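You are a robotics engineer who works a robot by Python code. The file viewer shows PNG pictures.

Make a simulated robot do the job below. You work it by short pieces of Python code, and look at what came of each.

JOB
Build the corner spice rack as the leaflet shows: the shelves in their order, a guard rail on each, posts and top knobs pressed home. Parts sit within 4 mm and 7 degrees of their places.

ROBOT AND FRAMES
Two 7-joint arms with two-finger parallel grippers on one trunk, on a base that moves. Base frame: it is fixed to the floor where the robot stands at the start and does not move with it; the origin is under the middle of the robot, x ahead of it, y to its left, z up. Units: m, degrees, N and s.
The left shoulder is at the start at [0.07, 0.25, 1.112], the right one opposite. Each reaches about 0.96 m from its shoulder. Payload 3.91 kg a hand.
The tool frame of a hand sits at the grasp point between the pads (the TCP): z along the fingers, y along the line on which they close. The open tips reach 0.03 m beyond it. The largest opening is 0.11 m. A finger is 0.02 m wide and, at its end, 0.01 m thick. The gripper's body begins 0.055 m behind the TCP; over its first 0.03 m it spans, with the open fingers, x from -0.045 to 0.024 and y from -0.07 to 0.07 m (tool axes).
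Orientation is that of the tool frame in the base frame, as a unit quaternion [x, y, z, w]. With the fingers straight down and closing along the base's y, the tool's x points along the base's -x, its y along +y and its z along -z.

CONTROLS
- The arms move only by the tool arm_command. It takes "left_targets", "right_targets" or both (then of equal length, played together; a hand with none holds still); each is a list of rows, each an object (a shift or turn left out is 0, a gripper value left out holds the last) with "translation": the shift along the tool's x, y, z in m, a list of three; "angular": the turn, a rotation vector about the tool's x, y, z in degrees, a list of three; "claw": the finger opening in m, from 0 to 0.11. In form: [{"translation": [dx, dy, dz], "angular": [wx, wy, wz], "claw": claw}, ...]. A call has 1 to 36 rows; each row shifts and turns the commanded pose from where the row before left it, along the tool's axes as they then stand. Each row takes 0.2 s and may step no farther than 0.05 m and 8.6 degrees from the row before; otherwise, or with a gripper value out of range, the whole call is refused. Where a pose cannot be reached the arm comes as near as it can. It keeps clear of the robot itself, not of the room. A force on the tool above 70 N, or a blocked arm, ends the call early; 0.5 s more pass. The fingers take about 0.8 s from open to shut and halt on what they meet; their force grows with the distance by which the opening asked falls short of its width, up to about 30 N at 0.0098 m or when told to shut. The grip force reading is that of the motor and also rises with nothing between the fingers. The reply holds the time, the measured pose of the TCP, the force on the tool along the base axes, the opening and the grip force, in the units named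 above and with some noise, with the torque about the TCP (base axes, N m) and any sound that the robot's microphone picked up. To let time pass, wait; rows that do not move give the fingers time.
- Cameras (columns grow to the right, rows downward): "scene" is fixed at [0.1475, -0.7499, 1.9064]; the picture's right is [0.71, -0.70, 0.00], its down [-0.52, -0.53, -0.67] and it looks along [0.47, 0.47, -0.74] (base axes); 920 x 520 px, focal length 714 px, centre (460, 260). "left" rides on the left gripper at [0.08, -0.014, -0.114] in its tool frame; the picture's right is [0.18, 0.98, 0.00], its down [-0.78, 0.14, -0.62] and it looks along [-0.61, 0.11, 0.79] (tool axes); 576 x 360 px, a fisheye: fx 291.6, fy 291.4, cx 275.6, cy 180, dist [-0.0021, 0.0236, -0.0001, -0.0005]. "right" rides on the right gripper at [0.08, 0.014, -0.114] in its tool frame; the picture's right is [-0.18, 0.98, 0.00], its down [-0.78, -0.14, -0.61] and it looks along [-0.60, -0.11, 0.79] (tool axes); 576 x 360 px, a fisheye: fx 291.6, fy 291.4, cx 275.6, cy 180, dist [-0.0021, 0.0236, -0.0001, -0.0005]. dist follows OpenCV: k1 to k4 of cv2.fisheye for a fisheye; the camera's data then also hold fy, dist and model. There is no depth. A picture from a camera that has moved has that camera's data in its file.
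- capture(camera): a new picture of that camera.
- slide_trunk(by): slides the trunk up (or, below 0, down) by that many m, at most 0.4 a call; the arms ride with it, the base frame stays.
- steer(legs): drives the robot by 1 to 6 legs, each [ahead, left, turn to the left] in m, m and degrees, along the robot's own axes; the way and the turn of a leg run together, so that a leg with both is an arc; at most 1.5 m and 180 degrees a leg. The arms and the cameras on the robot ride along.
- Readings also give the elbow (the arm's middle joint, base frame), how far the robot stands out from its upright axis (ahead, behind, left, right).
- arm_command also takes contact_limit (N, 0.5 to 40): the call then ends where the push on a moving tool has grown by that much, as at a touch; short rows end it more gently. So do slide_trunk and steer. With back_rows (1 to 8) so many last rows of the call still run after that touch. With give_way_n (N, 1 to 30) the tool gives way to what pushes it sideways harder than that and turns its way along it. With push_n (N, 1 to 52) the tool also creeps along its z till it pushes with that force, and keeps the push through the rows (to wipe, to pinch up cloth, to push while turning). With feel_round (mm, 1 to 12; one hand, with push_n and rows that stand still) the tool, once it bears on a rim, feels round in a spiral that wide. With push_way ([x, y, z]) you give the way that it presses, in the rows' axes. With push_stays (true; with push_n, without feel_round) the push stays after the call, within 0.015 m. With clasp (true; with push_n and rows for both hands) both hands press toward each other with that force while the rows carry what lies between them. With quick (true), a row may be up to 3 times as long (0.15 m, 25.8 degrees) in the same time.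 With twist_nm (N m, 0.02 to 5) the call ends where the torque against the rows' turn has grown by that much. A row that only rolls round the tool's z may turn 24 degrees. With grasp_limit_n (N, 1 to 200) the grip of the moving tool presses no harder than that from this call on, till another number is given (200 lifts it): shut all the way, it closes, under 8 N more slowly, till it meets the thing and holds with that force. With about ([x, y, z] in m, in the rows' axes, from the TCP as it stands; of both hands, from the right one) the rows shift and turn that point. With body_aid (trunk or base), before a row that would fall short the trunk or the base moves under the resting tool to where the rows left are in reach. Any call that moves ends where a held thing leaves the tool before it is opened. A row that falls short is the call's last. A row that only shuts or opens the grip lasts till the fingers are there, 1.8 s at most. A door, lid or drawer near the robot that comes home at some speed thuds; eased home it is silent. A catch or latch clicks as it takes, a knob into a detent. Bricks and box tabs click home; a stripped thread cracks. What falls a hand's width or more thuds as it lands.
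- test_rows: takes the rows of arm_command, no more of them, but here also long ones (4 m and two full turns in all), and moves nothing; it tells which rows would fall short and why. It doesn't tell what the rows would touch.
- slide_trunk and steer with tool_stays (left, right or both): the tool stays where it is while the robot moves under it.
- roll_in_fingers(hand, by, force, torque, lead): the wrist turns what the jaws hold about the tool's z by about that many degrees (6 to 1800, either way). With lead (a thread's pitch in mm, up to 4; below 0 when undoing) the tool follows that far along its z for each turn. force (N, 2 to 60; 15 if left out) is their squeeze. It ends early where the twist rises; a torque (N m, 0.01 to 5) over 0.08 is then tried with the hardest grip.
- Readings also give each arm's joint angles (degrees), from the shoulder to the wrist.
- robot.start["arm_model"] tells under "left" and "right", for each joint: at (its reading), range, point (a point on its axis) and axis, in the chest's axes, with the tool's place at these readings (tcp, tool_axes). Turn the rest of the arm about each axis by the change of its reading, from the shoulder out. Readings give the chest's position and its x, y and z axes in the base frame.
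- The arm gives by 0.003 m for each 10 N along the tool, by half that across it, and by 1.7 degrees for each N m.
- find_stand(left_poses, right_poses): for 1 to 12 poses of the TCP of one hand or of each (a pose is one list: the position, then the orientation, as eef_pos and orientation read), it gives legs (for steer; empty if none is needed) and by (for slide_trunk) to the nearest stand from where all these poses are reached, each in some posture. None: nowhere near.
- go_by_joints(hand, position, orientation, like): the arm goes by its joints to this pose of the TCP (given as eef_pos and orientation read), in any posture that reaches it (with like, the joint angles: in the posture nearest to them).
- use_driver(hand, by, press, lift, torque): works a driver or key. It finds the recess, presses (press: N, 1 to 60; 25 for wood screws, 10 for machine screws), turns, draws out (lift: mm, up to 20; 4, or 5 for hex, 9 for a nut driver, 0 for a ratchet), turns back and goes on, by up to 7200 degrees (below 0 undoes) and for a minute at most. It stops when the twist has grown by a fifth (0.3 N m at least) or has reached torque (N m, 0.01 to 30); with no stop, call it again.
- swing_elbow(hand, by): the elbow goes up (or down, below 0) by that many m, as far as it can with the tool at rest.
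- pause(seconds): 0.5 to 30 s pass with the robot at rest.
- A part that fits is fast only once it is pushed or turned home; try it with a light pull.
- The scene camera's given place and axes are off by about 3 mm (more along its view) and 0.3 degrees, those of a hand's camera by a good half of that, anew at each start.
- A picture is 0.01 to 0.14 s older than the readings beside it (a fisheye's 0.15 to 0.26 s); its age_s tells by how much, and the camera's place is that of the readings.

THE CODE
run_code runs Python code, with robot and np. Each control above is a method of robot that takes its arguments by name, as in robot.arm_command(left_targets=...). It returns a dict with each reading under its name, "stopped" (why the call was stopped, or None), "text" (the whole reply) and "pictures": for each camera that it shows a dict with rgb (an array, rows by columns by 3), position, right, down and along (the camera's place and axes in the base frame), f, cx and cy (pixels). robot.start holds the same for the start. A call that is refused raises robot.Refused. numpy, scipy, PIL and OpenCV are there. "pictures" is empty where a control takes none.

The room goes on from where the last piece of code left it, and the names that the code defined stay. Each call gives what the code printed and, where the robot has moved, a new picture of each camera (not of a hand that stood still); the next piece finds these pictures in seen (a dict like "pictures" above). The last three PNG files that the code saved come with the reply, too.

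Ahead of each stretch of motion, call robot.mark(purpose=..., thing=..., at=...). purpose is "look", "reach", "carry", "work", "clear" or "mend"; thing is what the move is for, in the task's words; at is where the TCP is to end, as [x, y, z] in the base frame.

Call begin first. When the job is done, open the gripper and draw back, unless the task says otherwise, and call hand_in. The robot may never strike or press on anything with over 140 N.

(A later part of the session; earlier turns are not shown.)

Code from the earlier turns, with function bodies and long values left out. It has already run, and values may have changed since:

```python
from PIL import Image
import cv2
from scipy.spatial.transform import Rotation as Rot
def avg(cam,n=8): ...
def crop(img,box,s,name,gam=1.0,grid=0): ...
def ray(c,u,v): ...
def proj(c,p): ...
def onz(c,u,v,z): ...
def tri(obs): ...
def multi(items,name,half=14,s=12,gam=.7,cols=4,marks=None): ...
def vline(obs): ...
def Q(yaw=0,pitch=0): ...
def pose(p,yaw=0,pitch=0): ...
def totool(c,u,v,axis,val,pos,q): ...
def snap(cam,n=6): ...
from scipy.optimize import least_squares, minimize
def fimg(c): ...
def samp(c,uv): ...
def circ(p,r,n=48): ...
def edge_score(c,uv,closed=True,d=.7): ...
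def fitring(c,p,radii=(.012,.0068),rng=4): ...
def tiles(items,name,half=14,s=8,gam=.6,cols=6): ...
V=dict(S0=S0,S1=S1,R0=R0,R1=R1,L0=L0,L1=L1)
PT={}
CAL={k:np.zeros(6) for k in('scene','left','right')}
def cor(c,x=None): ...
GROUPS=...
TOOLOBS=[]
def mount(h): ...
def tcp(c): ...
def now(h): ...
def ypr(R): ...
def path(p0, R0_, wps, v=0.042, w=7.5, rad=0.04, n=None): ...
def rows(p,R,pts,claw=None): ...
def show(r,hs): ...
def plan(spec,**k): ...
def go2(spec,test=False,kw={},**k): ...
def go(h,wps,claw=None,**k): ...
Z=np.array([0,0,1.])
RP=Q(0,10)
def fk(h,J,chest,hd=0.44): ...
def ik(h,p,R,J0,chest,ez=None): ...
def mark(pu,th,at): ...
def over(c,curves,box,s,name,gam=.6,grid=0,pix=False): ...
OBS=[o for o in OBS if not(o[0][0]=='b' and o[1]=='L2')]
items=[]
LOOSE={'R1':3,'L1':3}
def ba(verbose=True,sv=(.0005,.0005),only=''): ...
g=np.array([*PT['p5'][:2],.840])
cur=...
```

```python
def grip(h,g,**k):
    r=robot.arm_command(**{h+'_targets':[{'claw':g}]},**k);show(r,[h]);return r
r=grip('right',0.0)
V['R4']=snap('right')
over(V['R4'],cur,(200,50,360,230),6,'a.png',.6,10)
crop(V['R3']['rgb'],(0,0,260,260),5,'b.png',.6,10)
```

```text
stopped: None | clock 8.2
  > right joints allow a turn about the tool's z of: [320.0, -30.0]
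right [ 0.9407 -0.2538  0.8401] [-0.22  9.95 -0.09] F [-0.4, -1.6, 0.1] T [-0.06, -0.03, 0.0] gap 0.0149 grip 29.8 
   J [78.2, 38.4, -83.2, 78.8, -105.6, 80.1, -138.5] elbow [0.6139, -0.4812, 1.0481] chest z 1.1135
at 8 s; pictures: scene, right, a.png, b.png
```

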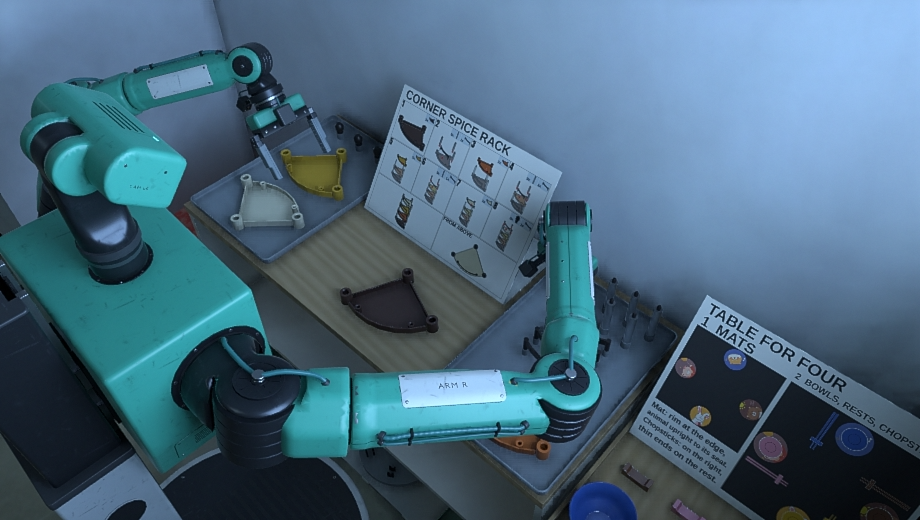

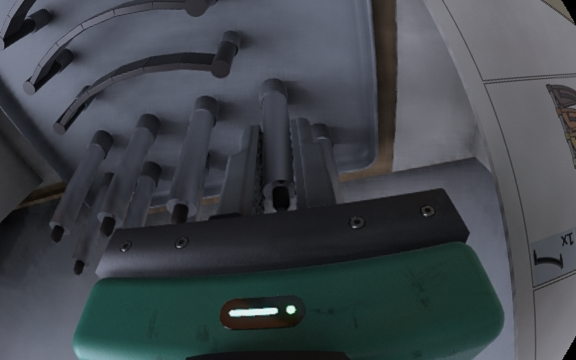

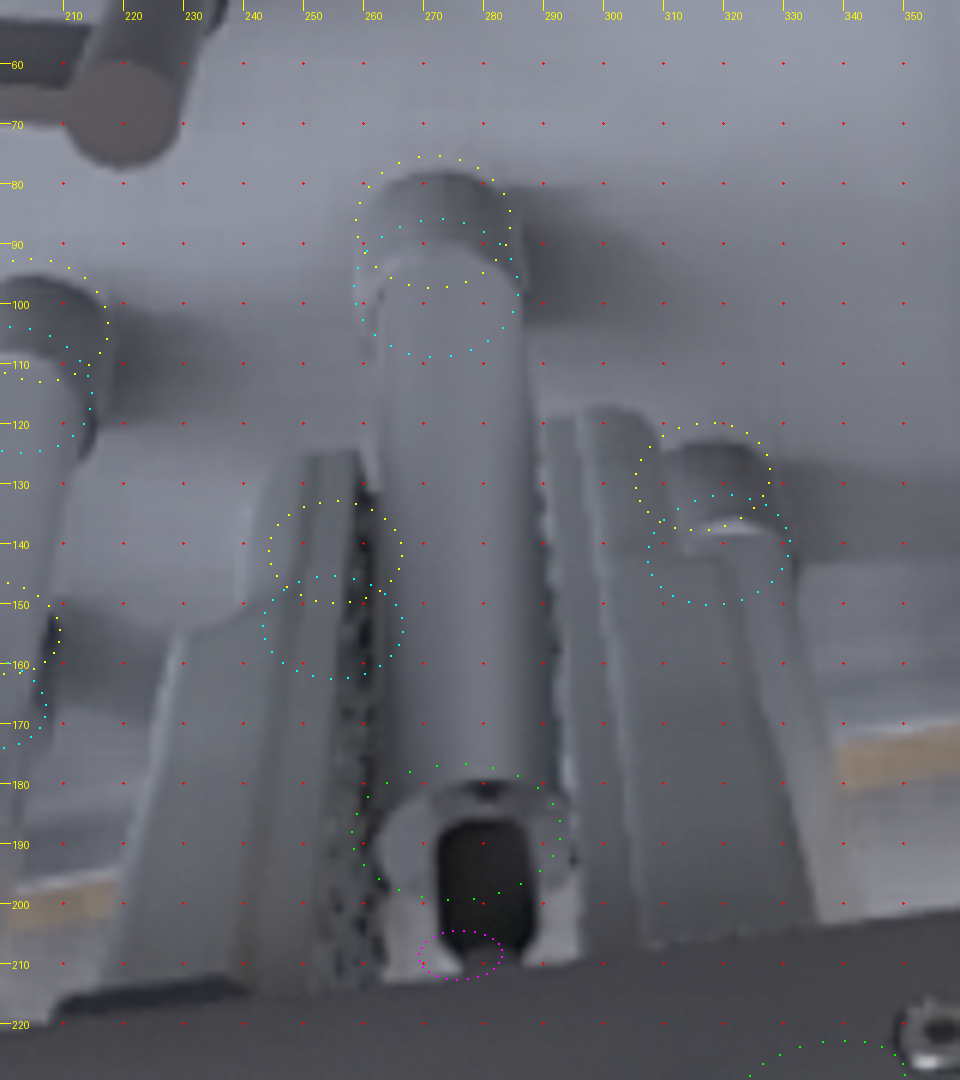

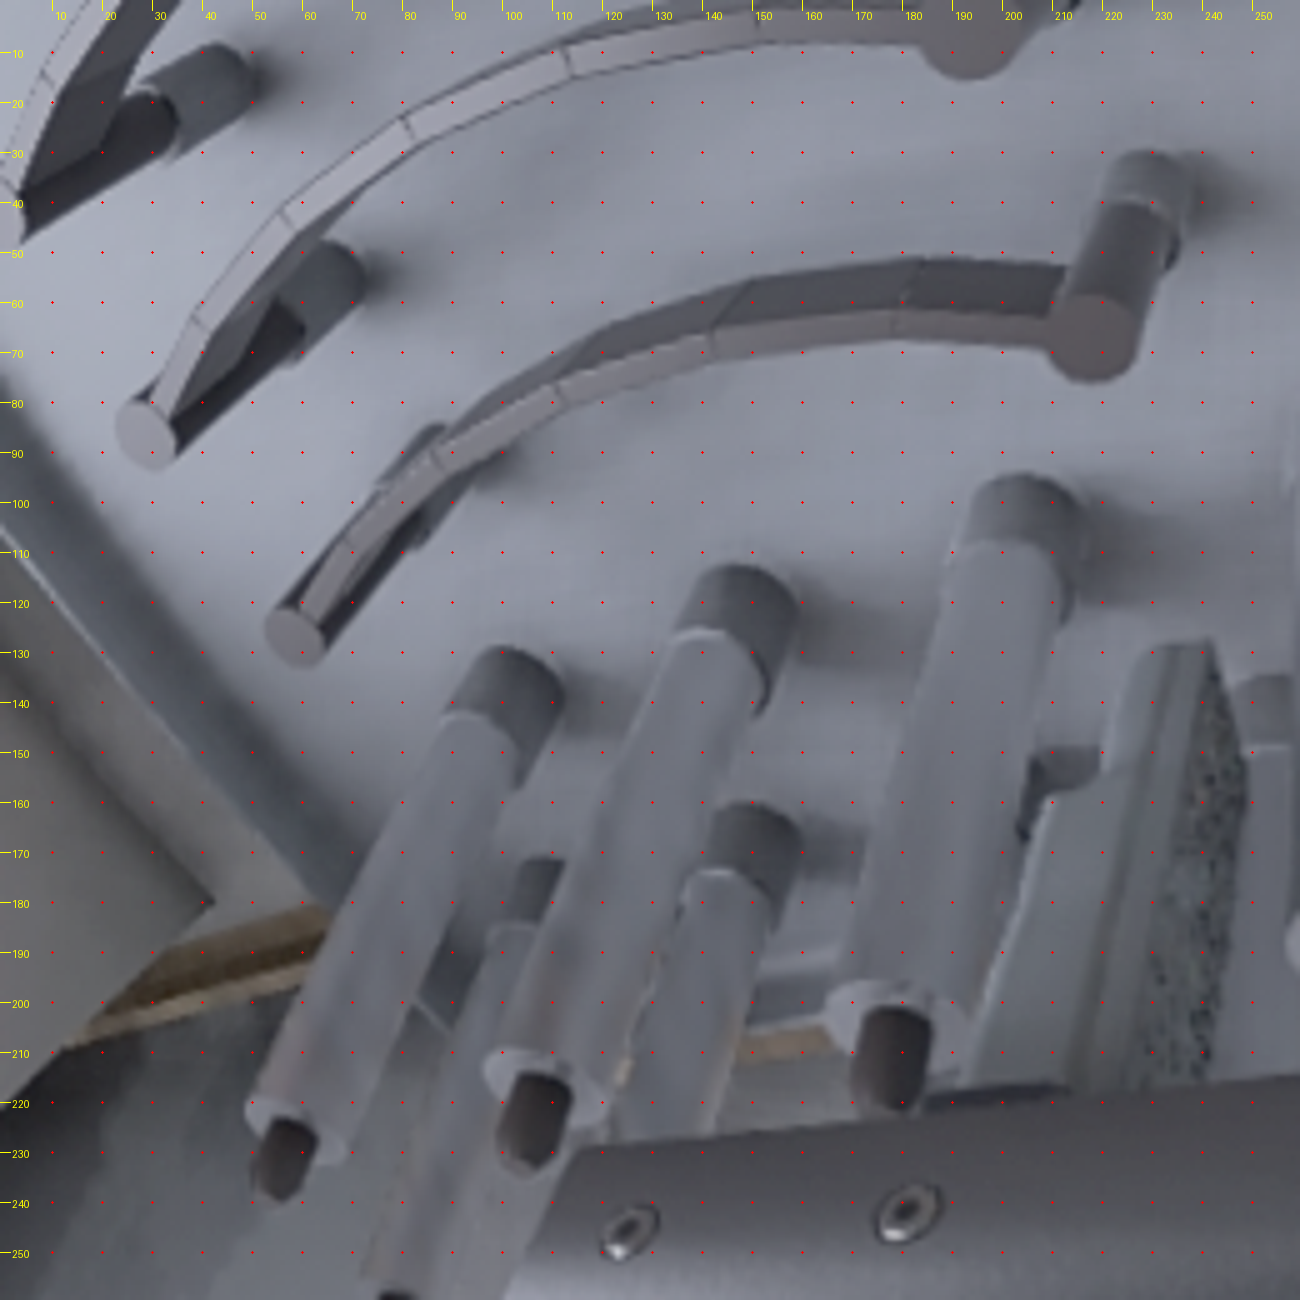

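```python
def toolcam(h,x=None):
    t,M=mount(h);c=dict(V['R0' if h=='right' else 'L0']);c.pop('_f',None);c['position']=t;c['right'],c['down'],c['along']=M.T
    return cor(c,x)
def onax(c,u,v,ax,val):
    o,d=ray(c,u,v);return o+d*(val-o[ax])/d[ax]
TOOLOBS.append(lambda cal,pts:onax(toolcam('right',cal['right']),280.2,199,0,.0,)[1]/.0002)
for n,uv in dict(p5=(274.4,196.5),p6=(177.7,212.3),p7=(106.3,224),p8=(56.3,231.7),r3=(217.5,67.3),r7=(58.7,127.2),r6=(28.8,86.3),r2=(193,5.5)).items():
    OBS.append((n,'R3',np.array(uv),.4))
ba(sv=(.0006,.0008))
print(proj(toolcam('right'),[0,0,0]))
```

```text
scene [-0.3 -0.7 -6.7] [ 0.09  0.18 -0.2 ] sd [2.2 2.4 2.6] [0.1  0.09 0.09]
left [ 0.2 -2.6 -1.8] [-0.07 -0.14  0.12] sd [0.9 1.5 1.3] [0.1  0.08 0.08]
right [-2.2 -1.  -4. ] [ 0.12  0.03 -0.19] sd [0.3 1.4 1.4] [0.11 0.08 0.09]
rms 0.18264720763241954 big [('lBL', 'L1', array([0.1, 0.9])), ('lBL', 'R0', array([-1. ,  0.2]))]
L0 world [ 0.1 -0.3  0.1] [-0.01 -0.02  0.03]
L1 world [-1.5 -0.2  1.4] [-0.02 -0.04 -0.11]
L2 world [ 0.3 -0.  -0.4] [ 0.    0.01 -0.  ]
R0 world [-0.1  0.1 -0.1] [ 0.01  0.   -0.03]
R1 world [-1.7  0.2  1.2] [-0.    0.01  0.04]
R2 world [ 0.6  0.1 -0.8] [0.   0.02 0.  ]
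R3 world [-0.4  0.1  0.9] [-0.   -0.01  0.  ]
bC [0.758  0.0164 0.784 ]
bA [ 0.7094 -0.1099  0.784 ]
bB [0.6319 0.0652 0.7841]
oC [ 0.7485 -0.343   0.7876]
oA [ 0.6586 -0.4442  0.7876]
oB [ 0.6473 -0.2531  0.7876]
wC [0.5901 0.4011 0.7876]
wB [0.6903 0.3099 0.7876]
wA [0.6812 0.5011 0.7876]
yC [0.9024 0.4205 0.7876]
yA [0.8115 0.3203 0.7876]
yB [0.8022 0.5115 0.7876]
p0 [ 0.9844 -0.2283  0.857 ]
p1 [ 0.9877 -0.2784  0.857 ]
p2 [ 0.9907 -0.3287  0.857 ]
p3 [ 0.9937 -0.3787  0.857 ]
p4 [ 0.9967 -0.4286  0.857 ]
p5 [ 0.9402 -0.2561  0.857 ]
p6 [ 0.9429 -0.3062  0.857 ]
p7 [ 0.946  -0.3562  0.857 ]
p8 [ 0.9491 -0.4061  0.8571]
r0 [ 0.7943 -0.2807  0.8076]
r1 [ 0.8277 -0.279   0.8076]
r2 [ 0.8614 -0.2773  0.8076]
r3 [ 0.8952 -0.2752  0.8076]
r4 [ 0.8011 -0.398   0.8076]
r5 [ 0.8342 -0.3958  0.8076]
r6 [ 0.8683 -0.3939  0.8075]
r7 [ 0.9025 -0.3921  0.8076]
lBR [ 0.8522 -0.1695  0.762 ]
lBL [0.8322 0.2516 0.762 ]
lTL [0.983  0.2592 1.0228]
lTR [ 1.0039 -0.1633  1.0228]
side 0.13531861908811493
[279.5694 170.273 ]
at 8 s; pictures: none, as the robot has not moved
```

```python
p,R=now('right')
tg=np.array([*PT['bB'][:2],.873])
mark('carry','post',tg-.02*Z)
r=go('right',[(p+.025*Z,RP,.4),(p+.075*Z,RP),([.85,-.21,.92],RP),(tg+.035*Z,RP),(tg,RP,.5)])
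V['R5']=snap('right');V['L5']=snap('left')
def postmodel(p,zs=((.0115,.008),(.022,.0025),(-.0655,.008),(-.0765,.0025))):
    return np.vstack([circ(p+z*Z,rr,24) for z,rr in zs])
def sock(p): return np.vstack([circ(p,.012),circ(p,.0068,24)])
def around(c,p,hw,hh=None):
    u=np.round(proj(cor(c),p)).astype(int);hh=hh or hw;return (int(u[0]-hw),int(u[1]-hh),int(u[0]+hw),int(u[1]+hh))
p,R=now('right')
cur=[postmodel(p),np.vstack([sock(PT[n]) for n in('bA','bB','bC')])]
over(V['R5'],cur,(200,50,360,230),6,'a.png',.6,10)
over(V['L5'],cur,around(V['L5'],p-.04*Z,50),10,'b.png',.6,10)
```

```text
stopped: None | clock 12.0
  > right joints allow a turn about the tool's z of: [250.0, -100.0]
right [0.6319 0.0672 0.8728] [-0.   10.18 -0.04] F [-0.1, 0.1, -0.2] T [-0.01, 0.03, 0.0] gap 0.0148 grip 29.9 
   J [79.6, 9.9, -88.8, 116.2, -109.5, 96.7, -74.6] elbow [0.6823, -0.2944, 1.0419] chest z 1.1109
   err mm [ 0.   2.  -0.2]
at 12 s; pictures: scene, right, a.png, b.png
```

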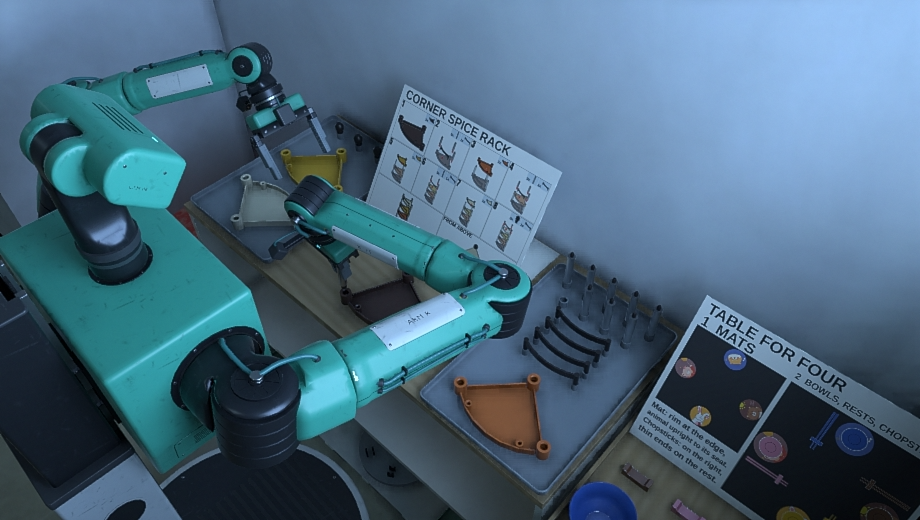

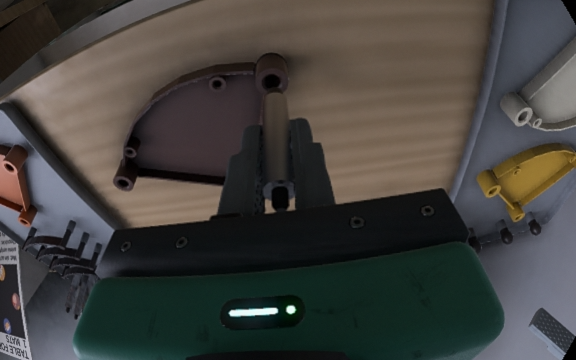

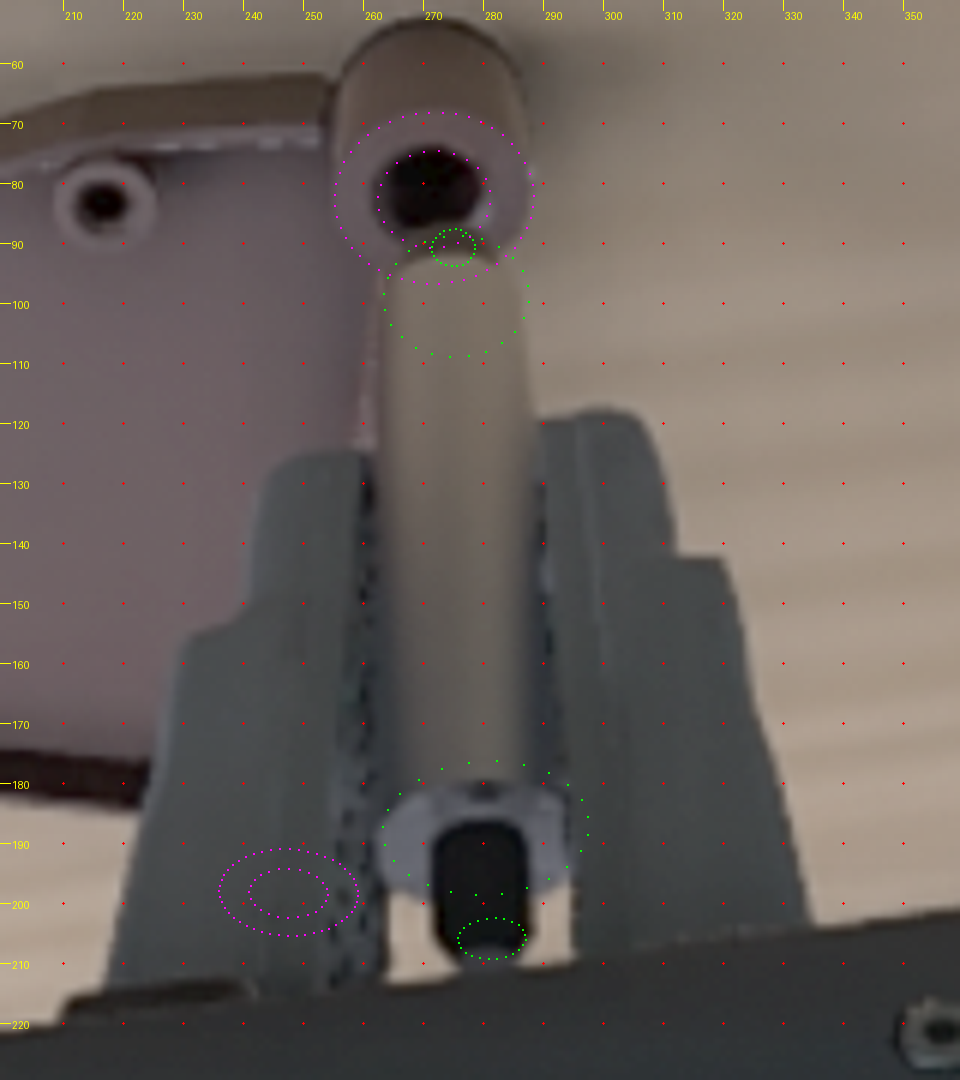

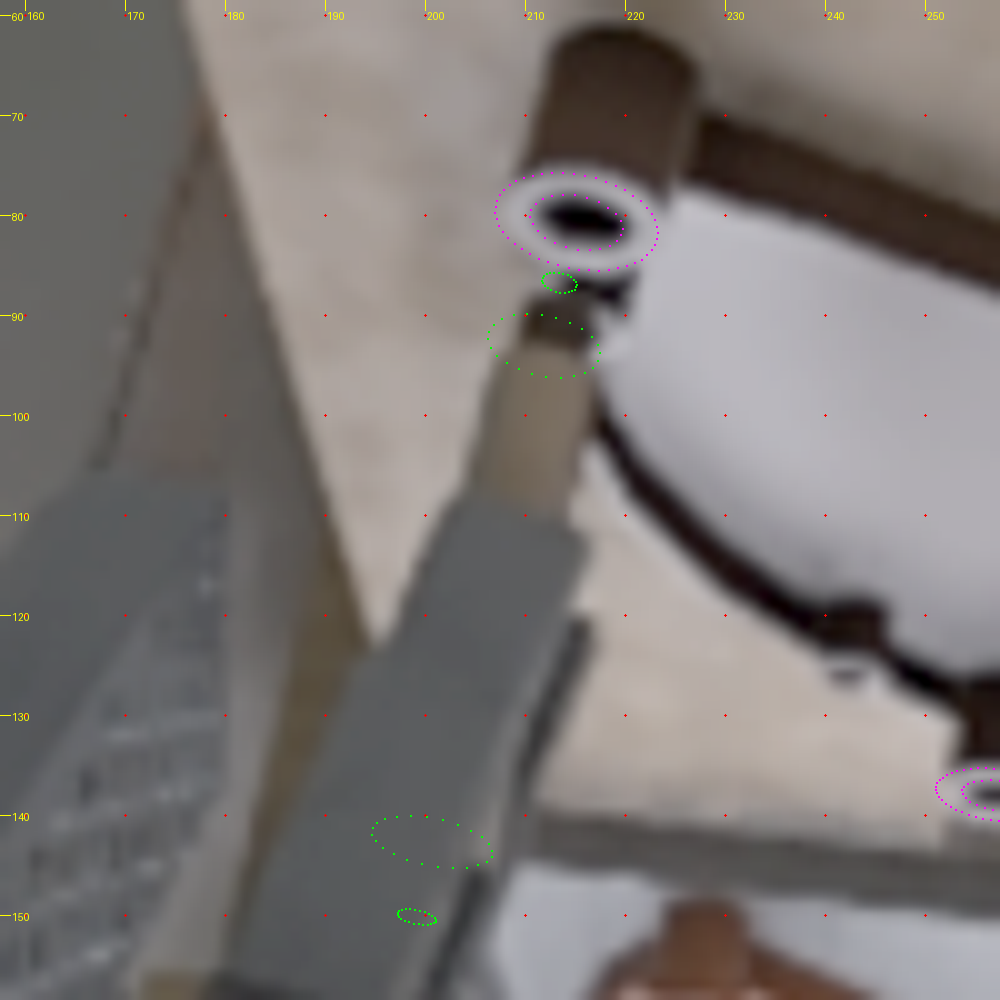

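```python
def rel(h,steps,claw=None,rot=None,**kw):
    # steps: world shifts, one per row
    p,R=now(h);pts=[];q=p.copy();S=R
    for i,s in enumerate(steps):
        q=q+np.array(s)
        if rot is not None and i<len(rot): S=Rot.from_rotvec(rot[i],degrees=True)*S
        pts.append((q,S))
    r=robot.arm_command(**{h+'_targets':rows(p,R,pts,claw)},**kw);show(r,[h]);return r
mark('carry','post',[*PT['bB'][:2],.8455])
r=rel('right',[[-.0002,-.001,-.005]]*2+[[0,0,-.004]]*2+[[0,0,-.0015]]*8,contact_limit=5)
print(r['right_eef_pos'])
def lookpost(n):
    a=snap('right',3);b=snap('left',3);p,R=now('right')
    cur=[postmodel(p,((.0135,.008),(.024,.0025),(-.0615,.008))),sock(n)]
    over(a,cur,(220,50,340,230),4,'/tmp/1.jpg',.6,10)
    over(b,cur,around(b,p-.04*Z,45),8,'/tmp/2.jpg',.6,10)
    join(['/tmp/1.jpg','/tmp/2.jpg'],'a.png');return a,b
def join(fs,name):
    ims=[Image.open(f) for f in fs];o=Image.new('RGB',(sum(i.width for i in ims),max(i.height for i in ims)));x=0
    for i in ims:o.paste(i,(x,0));x+=i.width
    o.save(name)
_=lookpost(PT['bB'])
```

```text
stopped: stopped in row 12 (right hand): the force on the tool changed by as much as was asked; the commanded pose now lies on the row's line, as far along as the tool got | clock 15.0
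  > right joints allow a turn about the tool's z of: [260.0, -100.0]
  > heard: snap
  > stopped in row 12 (right hand): the force on the tool changed by as much as was asked; the commanded pose now lies on the row's line, as far along as the tool got
right [0.6309 0.0632 0.8477] [ 0.03  9.97 -0.01] F [0.2, -0.2, 0.2] T [0.02, 0.02, 0.0] gap 0.0148 grip 30.1 
   J [77.7, 10.4, -91.2, 116.0, -112.2, 94.8, -74.7] elbow [0.6761, -0.3002, 1.0264] chest z 1.1109
[0.6313, 0.0646, 0.847]
at 15 s; pictures: scene, right, a.png
```

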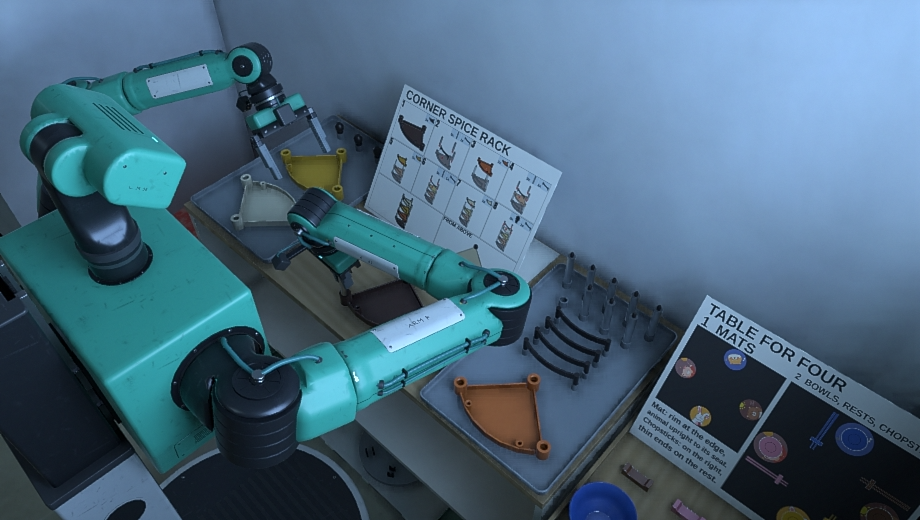

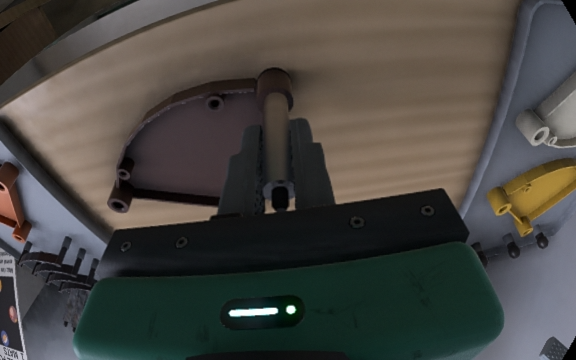

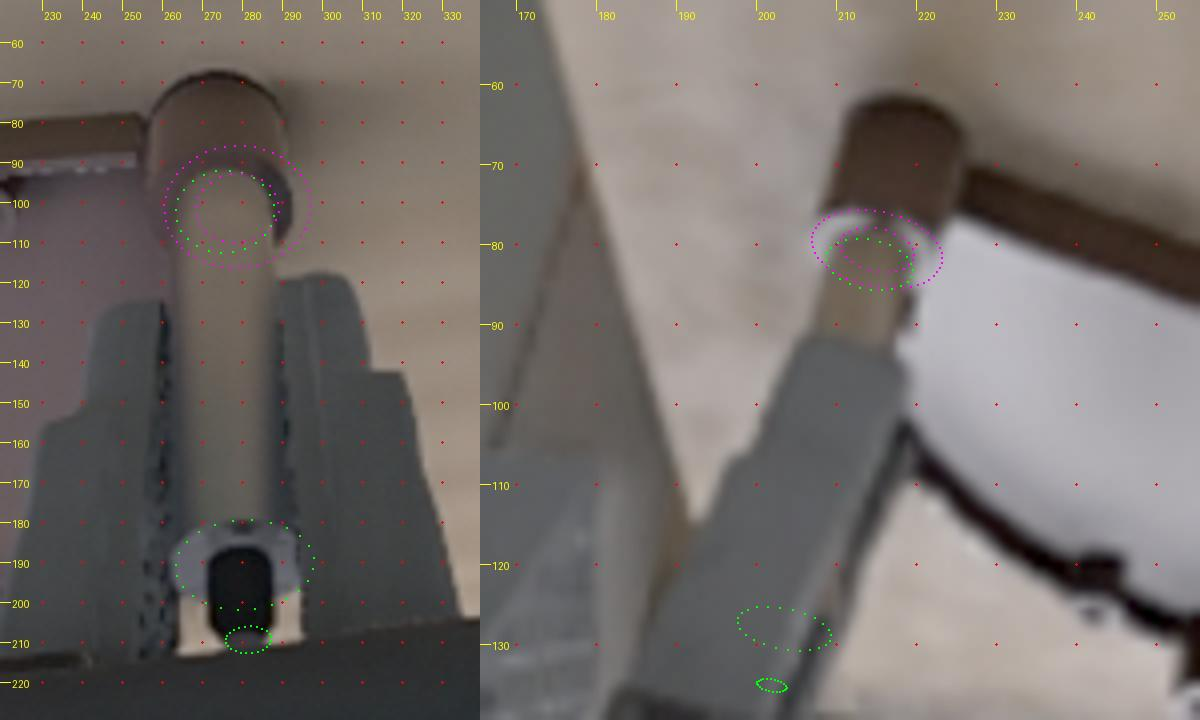

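```python
mark('work','post',[*PT['bB'][:2],.846])
r=rel('right',[[0,0,-.002]]*3+[[0,0,0]]*2)
print(r['right_eef_pos'])
a1,b1=lookpost(PT['bB'])
```

```text
stopped: None | clock 16.0
  > right joints allow a turn about the tool's z of: [260.0, -100.0]
right [0.6301 0.065  0.8474] [-0.05 10.41  0.09] F [1.8, 0.7, 12.4] T [0.0, 0.02, 0.03] gap 0.0148 grip 30.5 
   J [77.7, 10.4, -91.3, 116.1, -112.5, 94.8, -74.6] elbow [0.6776, -0.2994, 1.0284] chest z 1.111
[0.6309, 0.0645, 0.847]
at 16 s; pictures: scene, a.png
```

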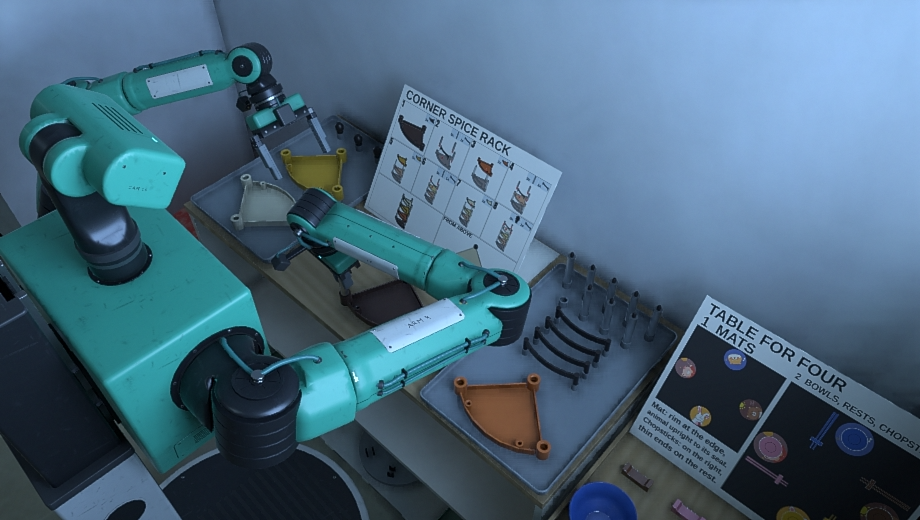

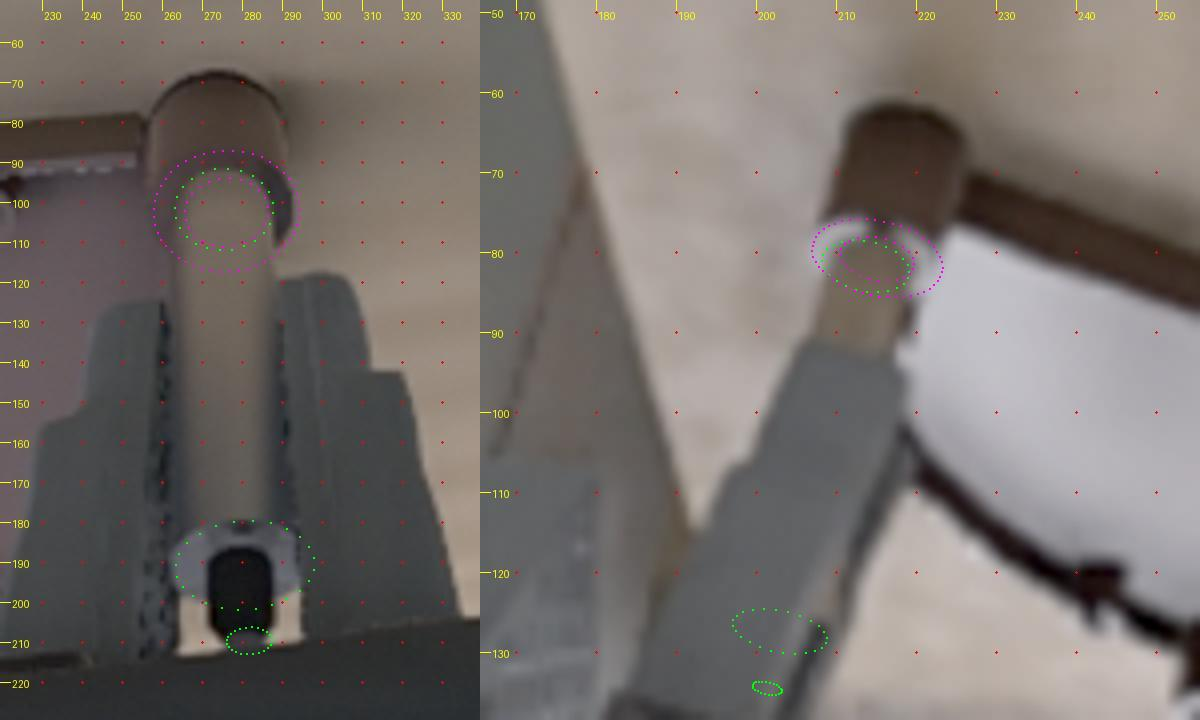

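```python
r=rel('right',[[0,0,.004],[0,0,.004]])
print(r['right_eef_pos'])
a2,b2=lookpost(PT['bB'])
def shift(a,b,box):
    A=cv2.cvtColor(a['rgb'],cv2.COLOR_RGB2GRAY).astype(np.float32)[box[1]:box[3],box[0]:box[2]];B=cv2.cvtColor(b['rgb'],cv2.COLOR_RGB2GRAY).astype(np.float32)
    W=np.array([[1,0,box[0]],[0,1,box[1]]],np.float32)
    cc,W=cv2.findTransformECC(A,B,W,cv2.MOTION_TRANSLATION,(3,100,1e-5),None,3)
    return np.round(W[:,2]-box[:2],2),round(cc,3)
print('socket in left pic',shift(b1,b2,(206,56,235,76)),'finger',shift(b1,b2,(185,100,222,125)),'socket in right pic',shift(a1,a2,(250,60,300,90)))
```

```text
stopped: None | clock 16.8
  > right joints allow a turn about the tool's z of: [260.0, -100.0]
right [0.6302 0.0644 0.8492] [0.04 9.99 0.09] F [-0.8, -1.0, -2.1] T [0.07, 0.06, 0.01] gap 0.0148 grip 29.9 
   J [77.8, 10.4, -91.1, 116.1, -112.0, 94.9, -74.7] elbow [0.6781, -0.2965, 1.0279] chest z 1.1107
[0.6319, 0.0647, 0.8496]
socket in left pic (array([-0.23, -0.14]), 0.998) finger (array([-0.15,  0.27]), 0.997) socket in right pic (array([ 0.12, -0.1 ]), 0.999)
at 17 s; pictures: scene, a.png
```

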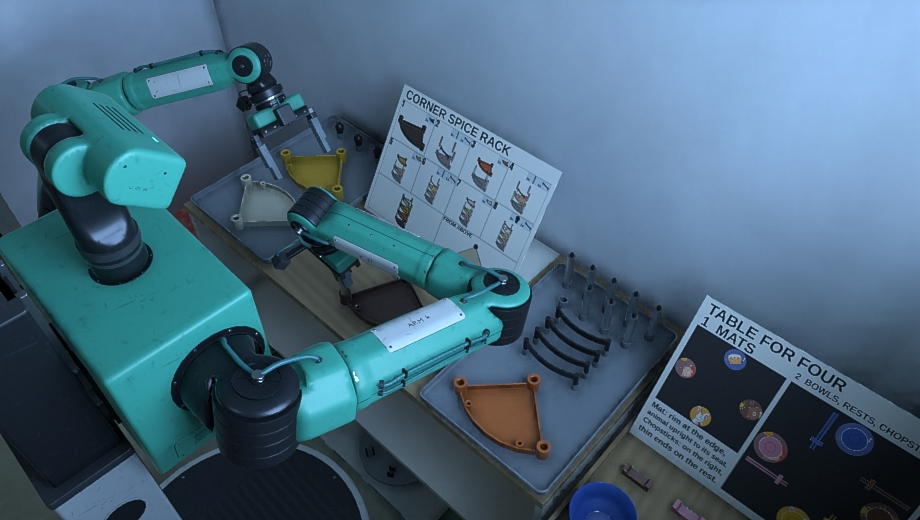

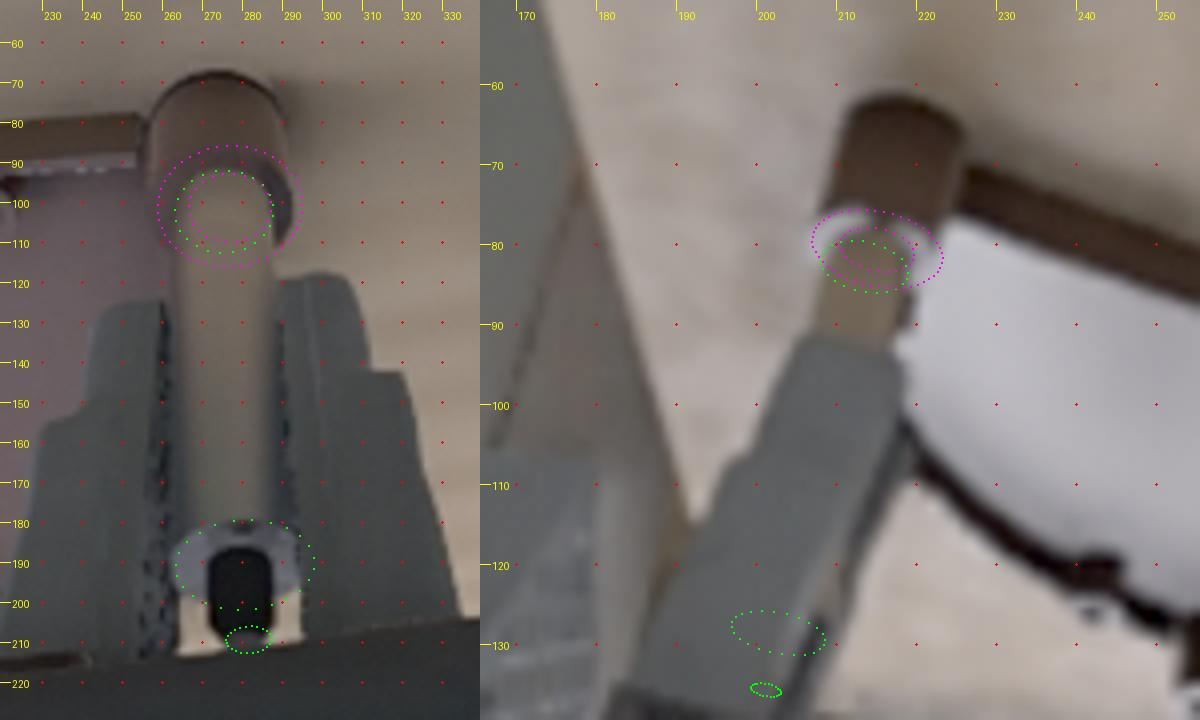

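```python
CMD={'right':(np.array([.631,.0645,.8495]),RP),'left':(np.array([.7075,.2802,.982]),Q(-89.9,35))}
def meas(r,h):
    p,R=now(h);return (p+np.array(r[h+'_eef_pos']))/2,Rot.from_quat([R.as_quat(),r[h+'_orientation']]).mean()
def upd(r,h,tgt,free=True):
    p,R=meas(r,h)
    if r['stopped']: CMD[h]=(p,Rot.from_quat([R.as_quat(),tgt[1].as_quat()]).mean() if (R.inv()*tgt[1]).magnitude()<.01 else R);return
    k=.5 if free else 0
    if free and np.linalg.norm(p-tgt[0])>.004: k=1
    CMD[h]=(tgt[0]+k*(p-tgt[0]),tgt[1]*Rot.from_rotvec(.6*k*(tgt[1].inv()*R).as_rotvec()))
def show(r,hs):
    print('stopped:',bool(r['stopped']),'| clock',r.get('clock'))
    for l in r['text'].split('\n'):
        if not l.startswith(('left_','right_','clock','trunk travel','robot x','stands out','chest','left joints','right joints')): print('  >',l)
    for h in hs:
        p,R=meas(r,h)
        print(' ',h,p,ypr(R),'F',r[h+'_ft_force'],'T',r[h+'_ft_torque'],'gap',r[h+'_finger_gap'],'grip',r[h+'_gripper_force'],'\n    J',r[h+'_joint angles'],'elbow',r[h+'_elbow'],'chest z',r['chest position'][2])
def plan(spec,**k):
    pts={h:path(*CMD[h],spec[h][0],**k) for h in spec};N=max(len(x) for x in pts.values())
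    return {h+'_targets':rows(*CMD[h],path(*CMD[h],spec[h][0],**{**k,'n':N}),spec[h][1]) for h in spec}
class Halt(Exception): pass
def go2(spec,test=False,kw={},**k):
    A=plan(spec,**k);t=robot.test_rows(**A)['text']
    if test: print('TEST',[len(a) for a in A.values()],t);return
    if t!='every row is in reach': raise Halt(t)
    r=robot.arm_command(**A,**kw);show(r,spec)
    for h in spec:
        w=spec[h][0][-1];print('    err mm',np.round((meas(r,h)[0]-w[0])*1e3,1));upd(r,h,(np.array(w[0],float),w[1]))
    for h in CMD:
        if h not in spec: upd(dict(r,stopped=None),h,CMD[h])
    if r['stopped']: raise Halt(r['stopped'])
    return r
def rel(h,steps,claw=None,rot=None,free=False,**kw):
    p,R=CMD[h];pts=[];q=p.copy();S=R
    for i,s in enumerate(steps):
        q=q+np.array(s)
        if rot is not None and i<len(rot): S=Rot.from_rotvec(rot[i],degrees=True)*S
        pts.append((q,S))
    r=robot.arm_command(**{h+'_targets':rows(p,R,pts,claw)},**kw);show(r,[h]);upd(r,h,pts[-1],free);return r
def release(h,thing,gap=.036,up=(0,0,.065)):
    p,R=CMD[h];t=p+np.array(up);mark('clear',thing,t)
    r=robot.arm_command(**{h+'_targets':[{'claw':gap}]+rows(p,R,path(p,R,[(t,R,.8)]))});show(r,[h]);upd(r,h,(t,R));return r
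def pinpix(c):
    gimg=cv2.cvtColor(c['rgb'],cv2.COLOR_RGB2GRAY);T=cv2.cvtColor(V['R3']['rgb'],cv2.COLOR_RGB2GRAY)[176:203,260:289]
    m=cv2.matchTemplate(gimg[160:220,240:315],T,cv2.TM_CCOEFF_NORMED);_,s,_,l=cv2.minMaxLoc(m);return l[0]-20,l[1]-16,round(s,2)
def fetch_post(n,via=None,R=None):
    R=R or RP;g=np.array([*PT[n][:2],.840]);mark('reach','post',g);p=CMD['right'][0]
    via=via or [([.85,min(-.22,g[1]+.06),max(.93,(p[2]+.92)/2)],R)]
    r=go('right',via+[(g+[-.004,0,.075],R),(g,R,.6)],.036)
    c=snap('right',2);d=pinpix(c);print('pin offset px',d);return c,d
release('right','post',up=(.02,0,.065))
c,d=fetch_post('p6')
crop(c['rgb'],(200,50,360,230),5,'a.png',.6,10)
```

```text
stopped: False | clock 18.5
  right [0.6513 0.0621 0.915 ] [0.   9.89 0.1 ] F [0.5, -1.2, 0.6] T [-0.03, -0.03, -0.01] gap 0.036 grip 0.1 
    J [83.3, 10.9, -85.2, 114.8, -104.4, 98.1, -77.4] elbow [0.6843, -0.3021, 1.0665] chest z 1.1109
stopped: False | clock 22.2
  right [ 0.9433 -0.3038  0.8414] [0.   9.9  0.11] F [0.0, 0.3, 0.5] T [-0.01, 0.0, 0.01] gap 0.036 grip 0.1 
    J [78.2, 42.4, -82.6, 77.5, -104.2, 79.2, -144.2] elbow [0.5939, -0.5009, 1.0524] chest z 1.1124
    err mm [0.3 2.4 1.4]
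pin offset px (3, 0, 0.98)
at 22 s; pictures: scene, right, a.png
```

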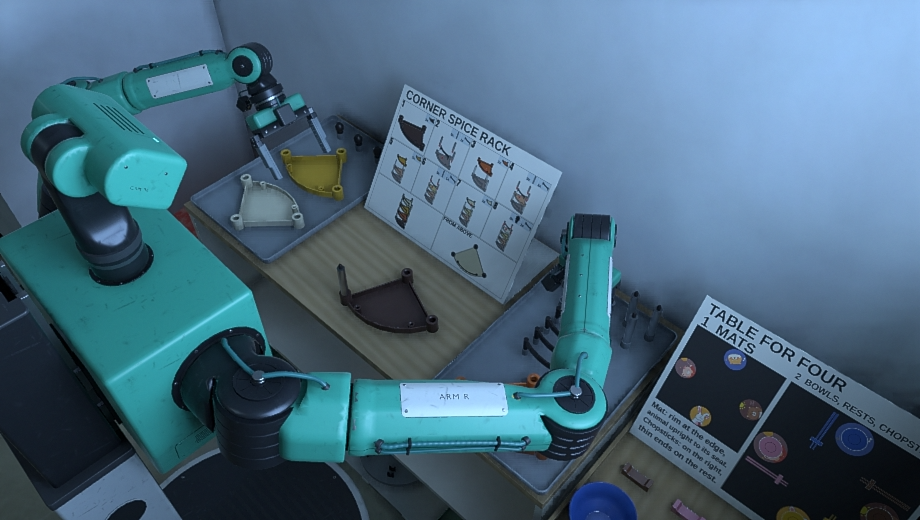

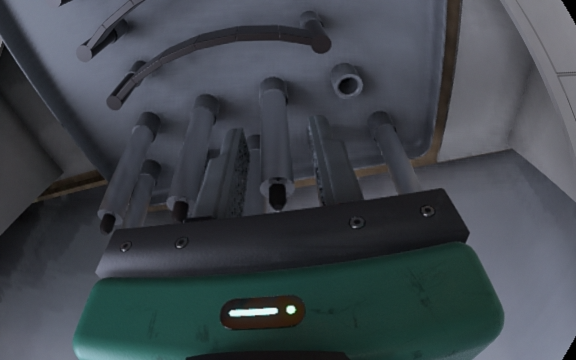

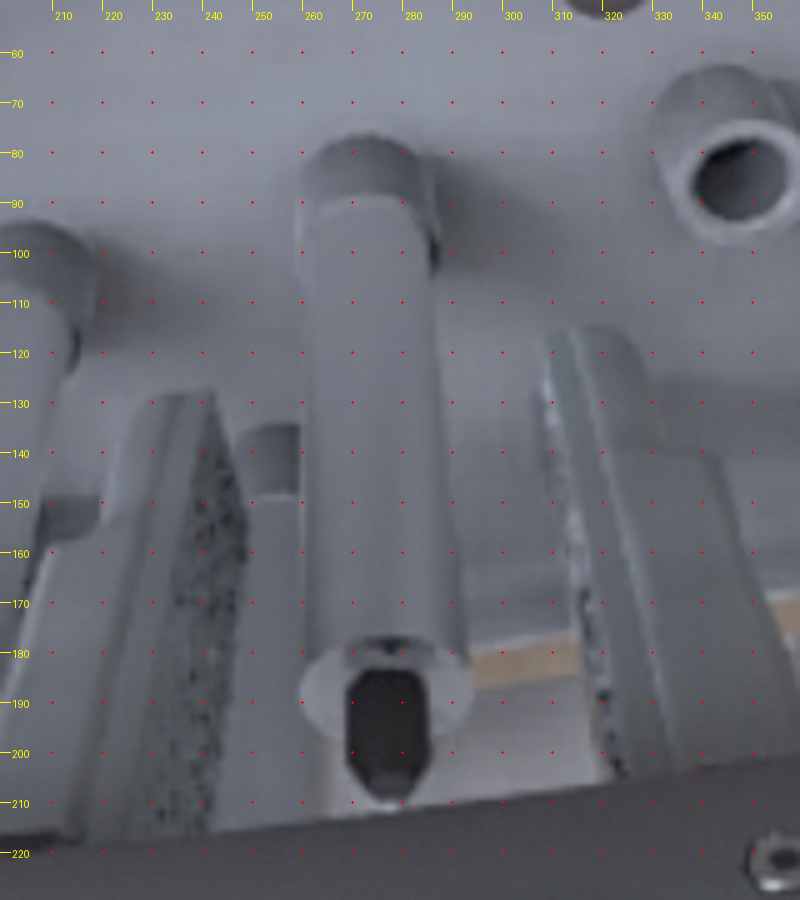

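```python
def camat(c,p,R):
    # the picture with the camera placed from a given TCP pose (calibration applied)
    t,M=mount(c['name']);d=dict(c);d['position']=p+R.apply(t);d['right'],d['down'],d['along']=(R.as_matrix()@M).T;return cor(d)
def carry_post(s,via=None,R=None):
    R=R or RP
    r=rel('right',[[0,0,0]],0.0)
    if not .013<r['right_finger_gap']<.017: raise Halt('gap')
    p,R0_=CMD['right'];tg=s+.088*Z;mark('carry','post',s+.0625*Z)
    via=via or [([.85,min(-.21,(p[1]+s[1])/2-.08),max(.92,tg[2]+.0)],R)]
    go('right',[(p+.025*Z,R0_,.45),(p+.075*Z,R0_)]+via+[(tg+.035*Z,R),(tg,R,.6)])
    return aim(s)
def aim(s,h='right',dz=-.0615):
    a=snap(h,3);p,R=CMD[h];c=camat(a,p,R)
    uv,U=fitring(c,s,rng=4);q=onz(c,*uv,s[2]);print('socket seen at',q,'offset mm',np.round((q-p)[:2]*1e3,1))
    pm=postmodel(p,((.0135,.008),(.024,.0025),(dz,.008)))
    over(a,[proj(c,pm),np.vstack(U)],(220,50,340,230),4,'/tmp/1.jpg',.6,10,pix=True)
    b=snap('left' if h=='right' else 'right',3);over(b,[pm,sock(q)],around(b,p-.05*Z,45),8,'/tmp/2.jpg',.6,10)
    join(['/tmp/1.jpg','/tmp/2.jpg'],'a.png');return q
q=carry_post(PT['bC'])
```

```text
stopped: False | clock 22.7
  right [ 0.9443 -0.3035  0.8418] [ 0.06  9.92 -0.04] F [0.7, -1.9, -0.1] T [-0.05, 0.02, -0.02] gap 0.0151 grip 30.0 
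    J [78.2, 42.4, -82.7, 77.6, -104.3, 79.3, -144.0] elbow [0.593, -0.5029, 1.052] chest z 1.1124
stopped: False | clock 26.2
  right [0.7562 0.0164 0.8728] [ 0.05 10.06 -0.03] F [-0.3, -0.4, -0.4] T [0.02, -0.01, 0.02] gap 0.015 grip 29.9 
    J [80.5, 18.4, -86.8, 103.9, -108.9, 91.4, -94.8] elbow [0.6724, -0.3534, 1.0475] chest z 1.112
    err mm [-1.8  0.1  0.8]
socket seen at [0.7589 0.0174 0.784 ] offset mm [1.8 1. ]
at 26 s; pictures: scene, right, a.png
```

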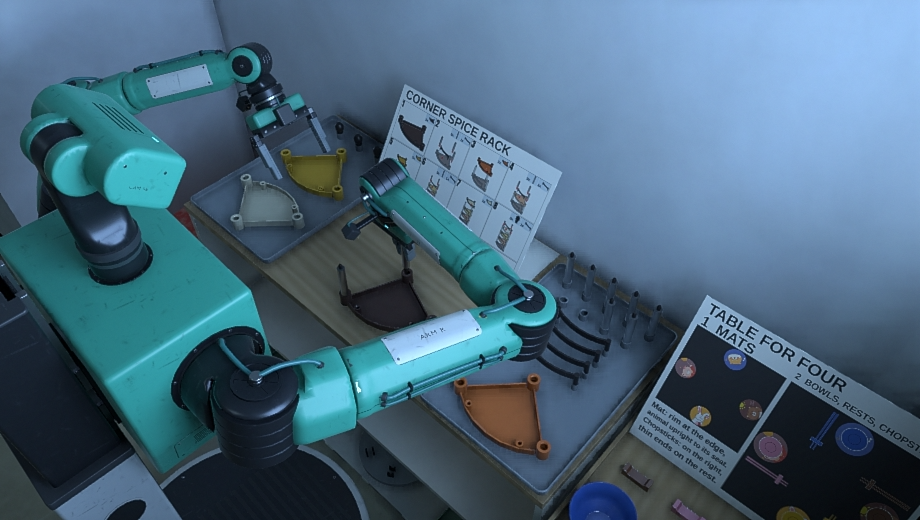

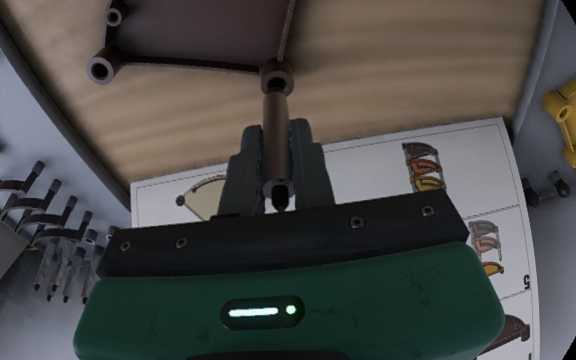

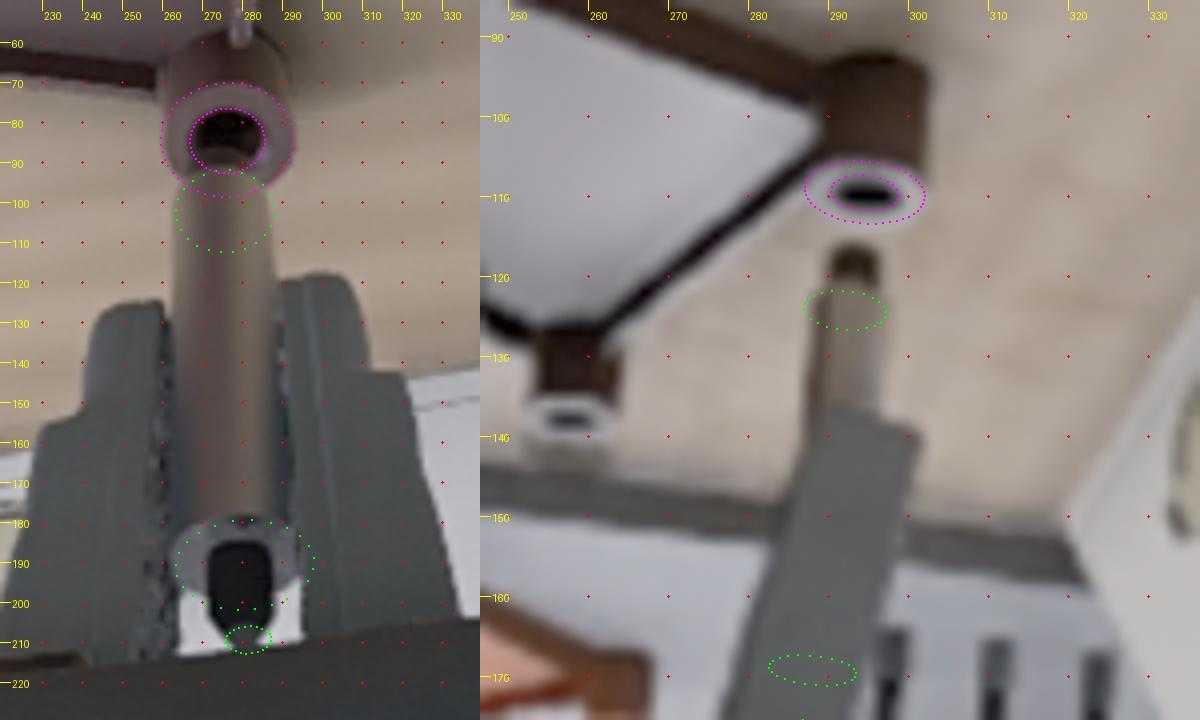

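```python
def insert(h,q,seat,thing,over_=.008,lim=14,bias=(-.0005,0)):
    p=CMD[h][0];d=np.array([q[0]+bias[0]-p[0],q[1]+bias[1]-p[1],0]);H=p[2]-seat-.004
    mark('work',thing,[q[0],q[1],seat])
    n=max(2,int(np.ceil(H/.005)));m=int(np.ceil((over_+.004)/.002))
    st=[(d/2 if i<2 else 0*d)-Z*H/n for i in range(n)]+[-Z*(over_+.004)/m]*m
    r=rel(h,st,contact_limit=lim);z=meas(r,h)[0][2];print('   above seat mm',round((z-seat)*1e3,1));return r,z
def pull(h,z,r,up=.002):
    # ease off the push, then a light pull
    a=snap(h,2);d=max(r[h+'_ft_force'][2],0)*.00045+up
    r2=rel(h,[Z*d/2]*2);b=snap(h,2);return r2,a,b
r,z=insert('right',q,.8468,'post')
if 'snap' in r['text']:
    r2,a,b=pull('right',z,r);print('socket moved in hand picture',shift(a,b,(250,60,300,90)))
    crop(b['rgb'],(200,50,360,230),4,'a.png',.6,10)
```

```text
stopped: True | clock 28.7
  > heard: snap
  > stopped in row 10 (right hand): the force on the tool changed by as much as was asked; the commanded pose now lies on the row's line, as far along as the tool got
  right [0.7593 0.0177 0.8483] [-0.03  9.92 -0.  ] F [0.4, 1.0, 0.6] T [0.03, 0.1, -0.04] gap 0.015 grip 29.7 
    J [78.9, 18.1, -88.3, 102.6, -110.7, 89.5, -95.2] elbow [0.6674, -0.3524, 1.0395] chest z 1.1119
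   above seat mm 1.5
stopped: False | clock 29.2
  right [0.7578 0.0167 0.8494] [-0.01 10.07  0.04] F [0.0, 0.2, -0.5] T [0.03, -0.02, -0.01] gap 0.015 grip 30.5 
    J [79.0, 18.2, -88.3, 102.9, -110.9, 89.6, -95.0] elbow [0.6676, -0.3501, 1.0386] chest z 1.112
socket moved in hand picture (array([ 0.15, -0.07]), 0.992)
at 29 s; pictures: scene, right, a.png
```

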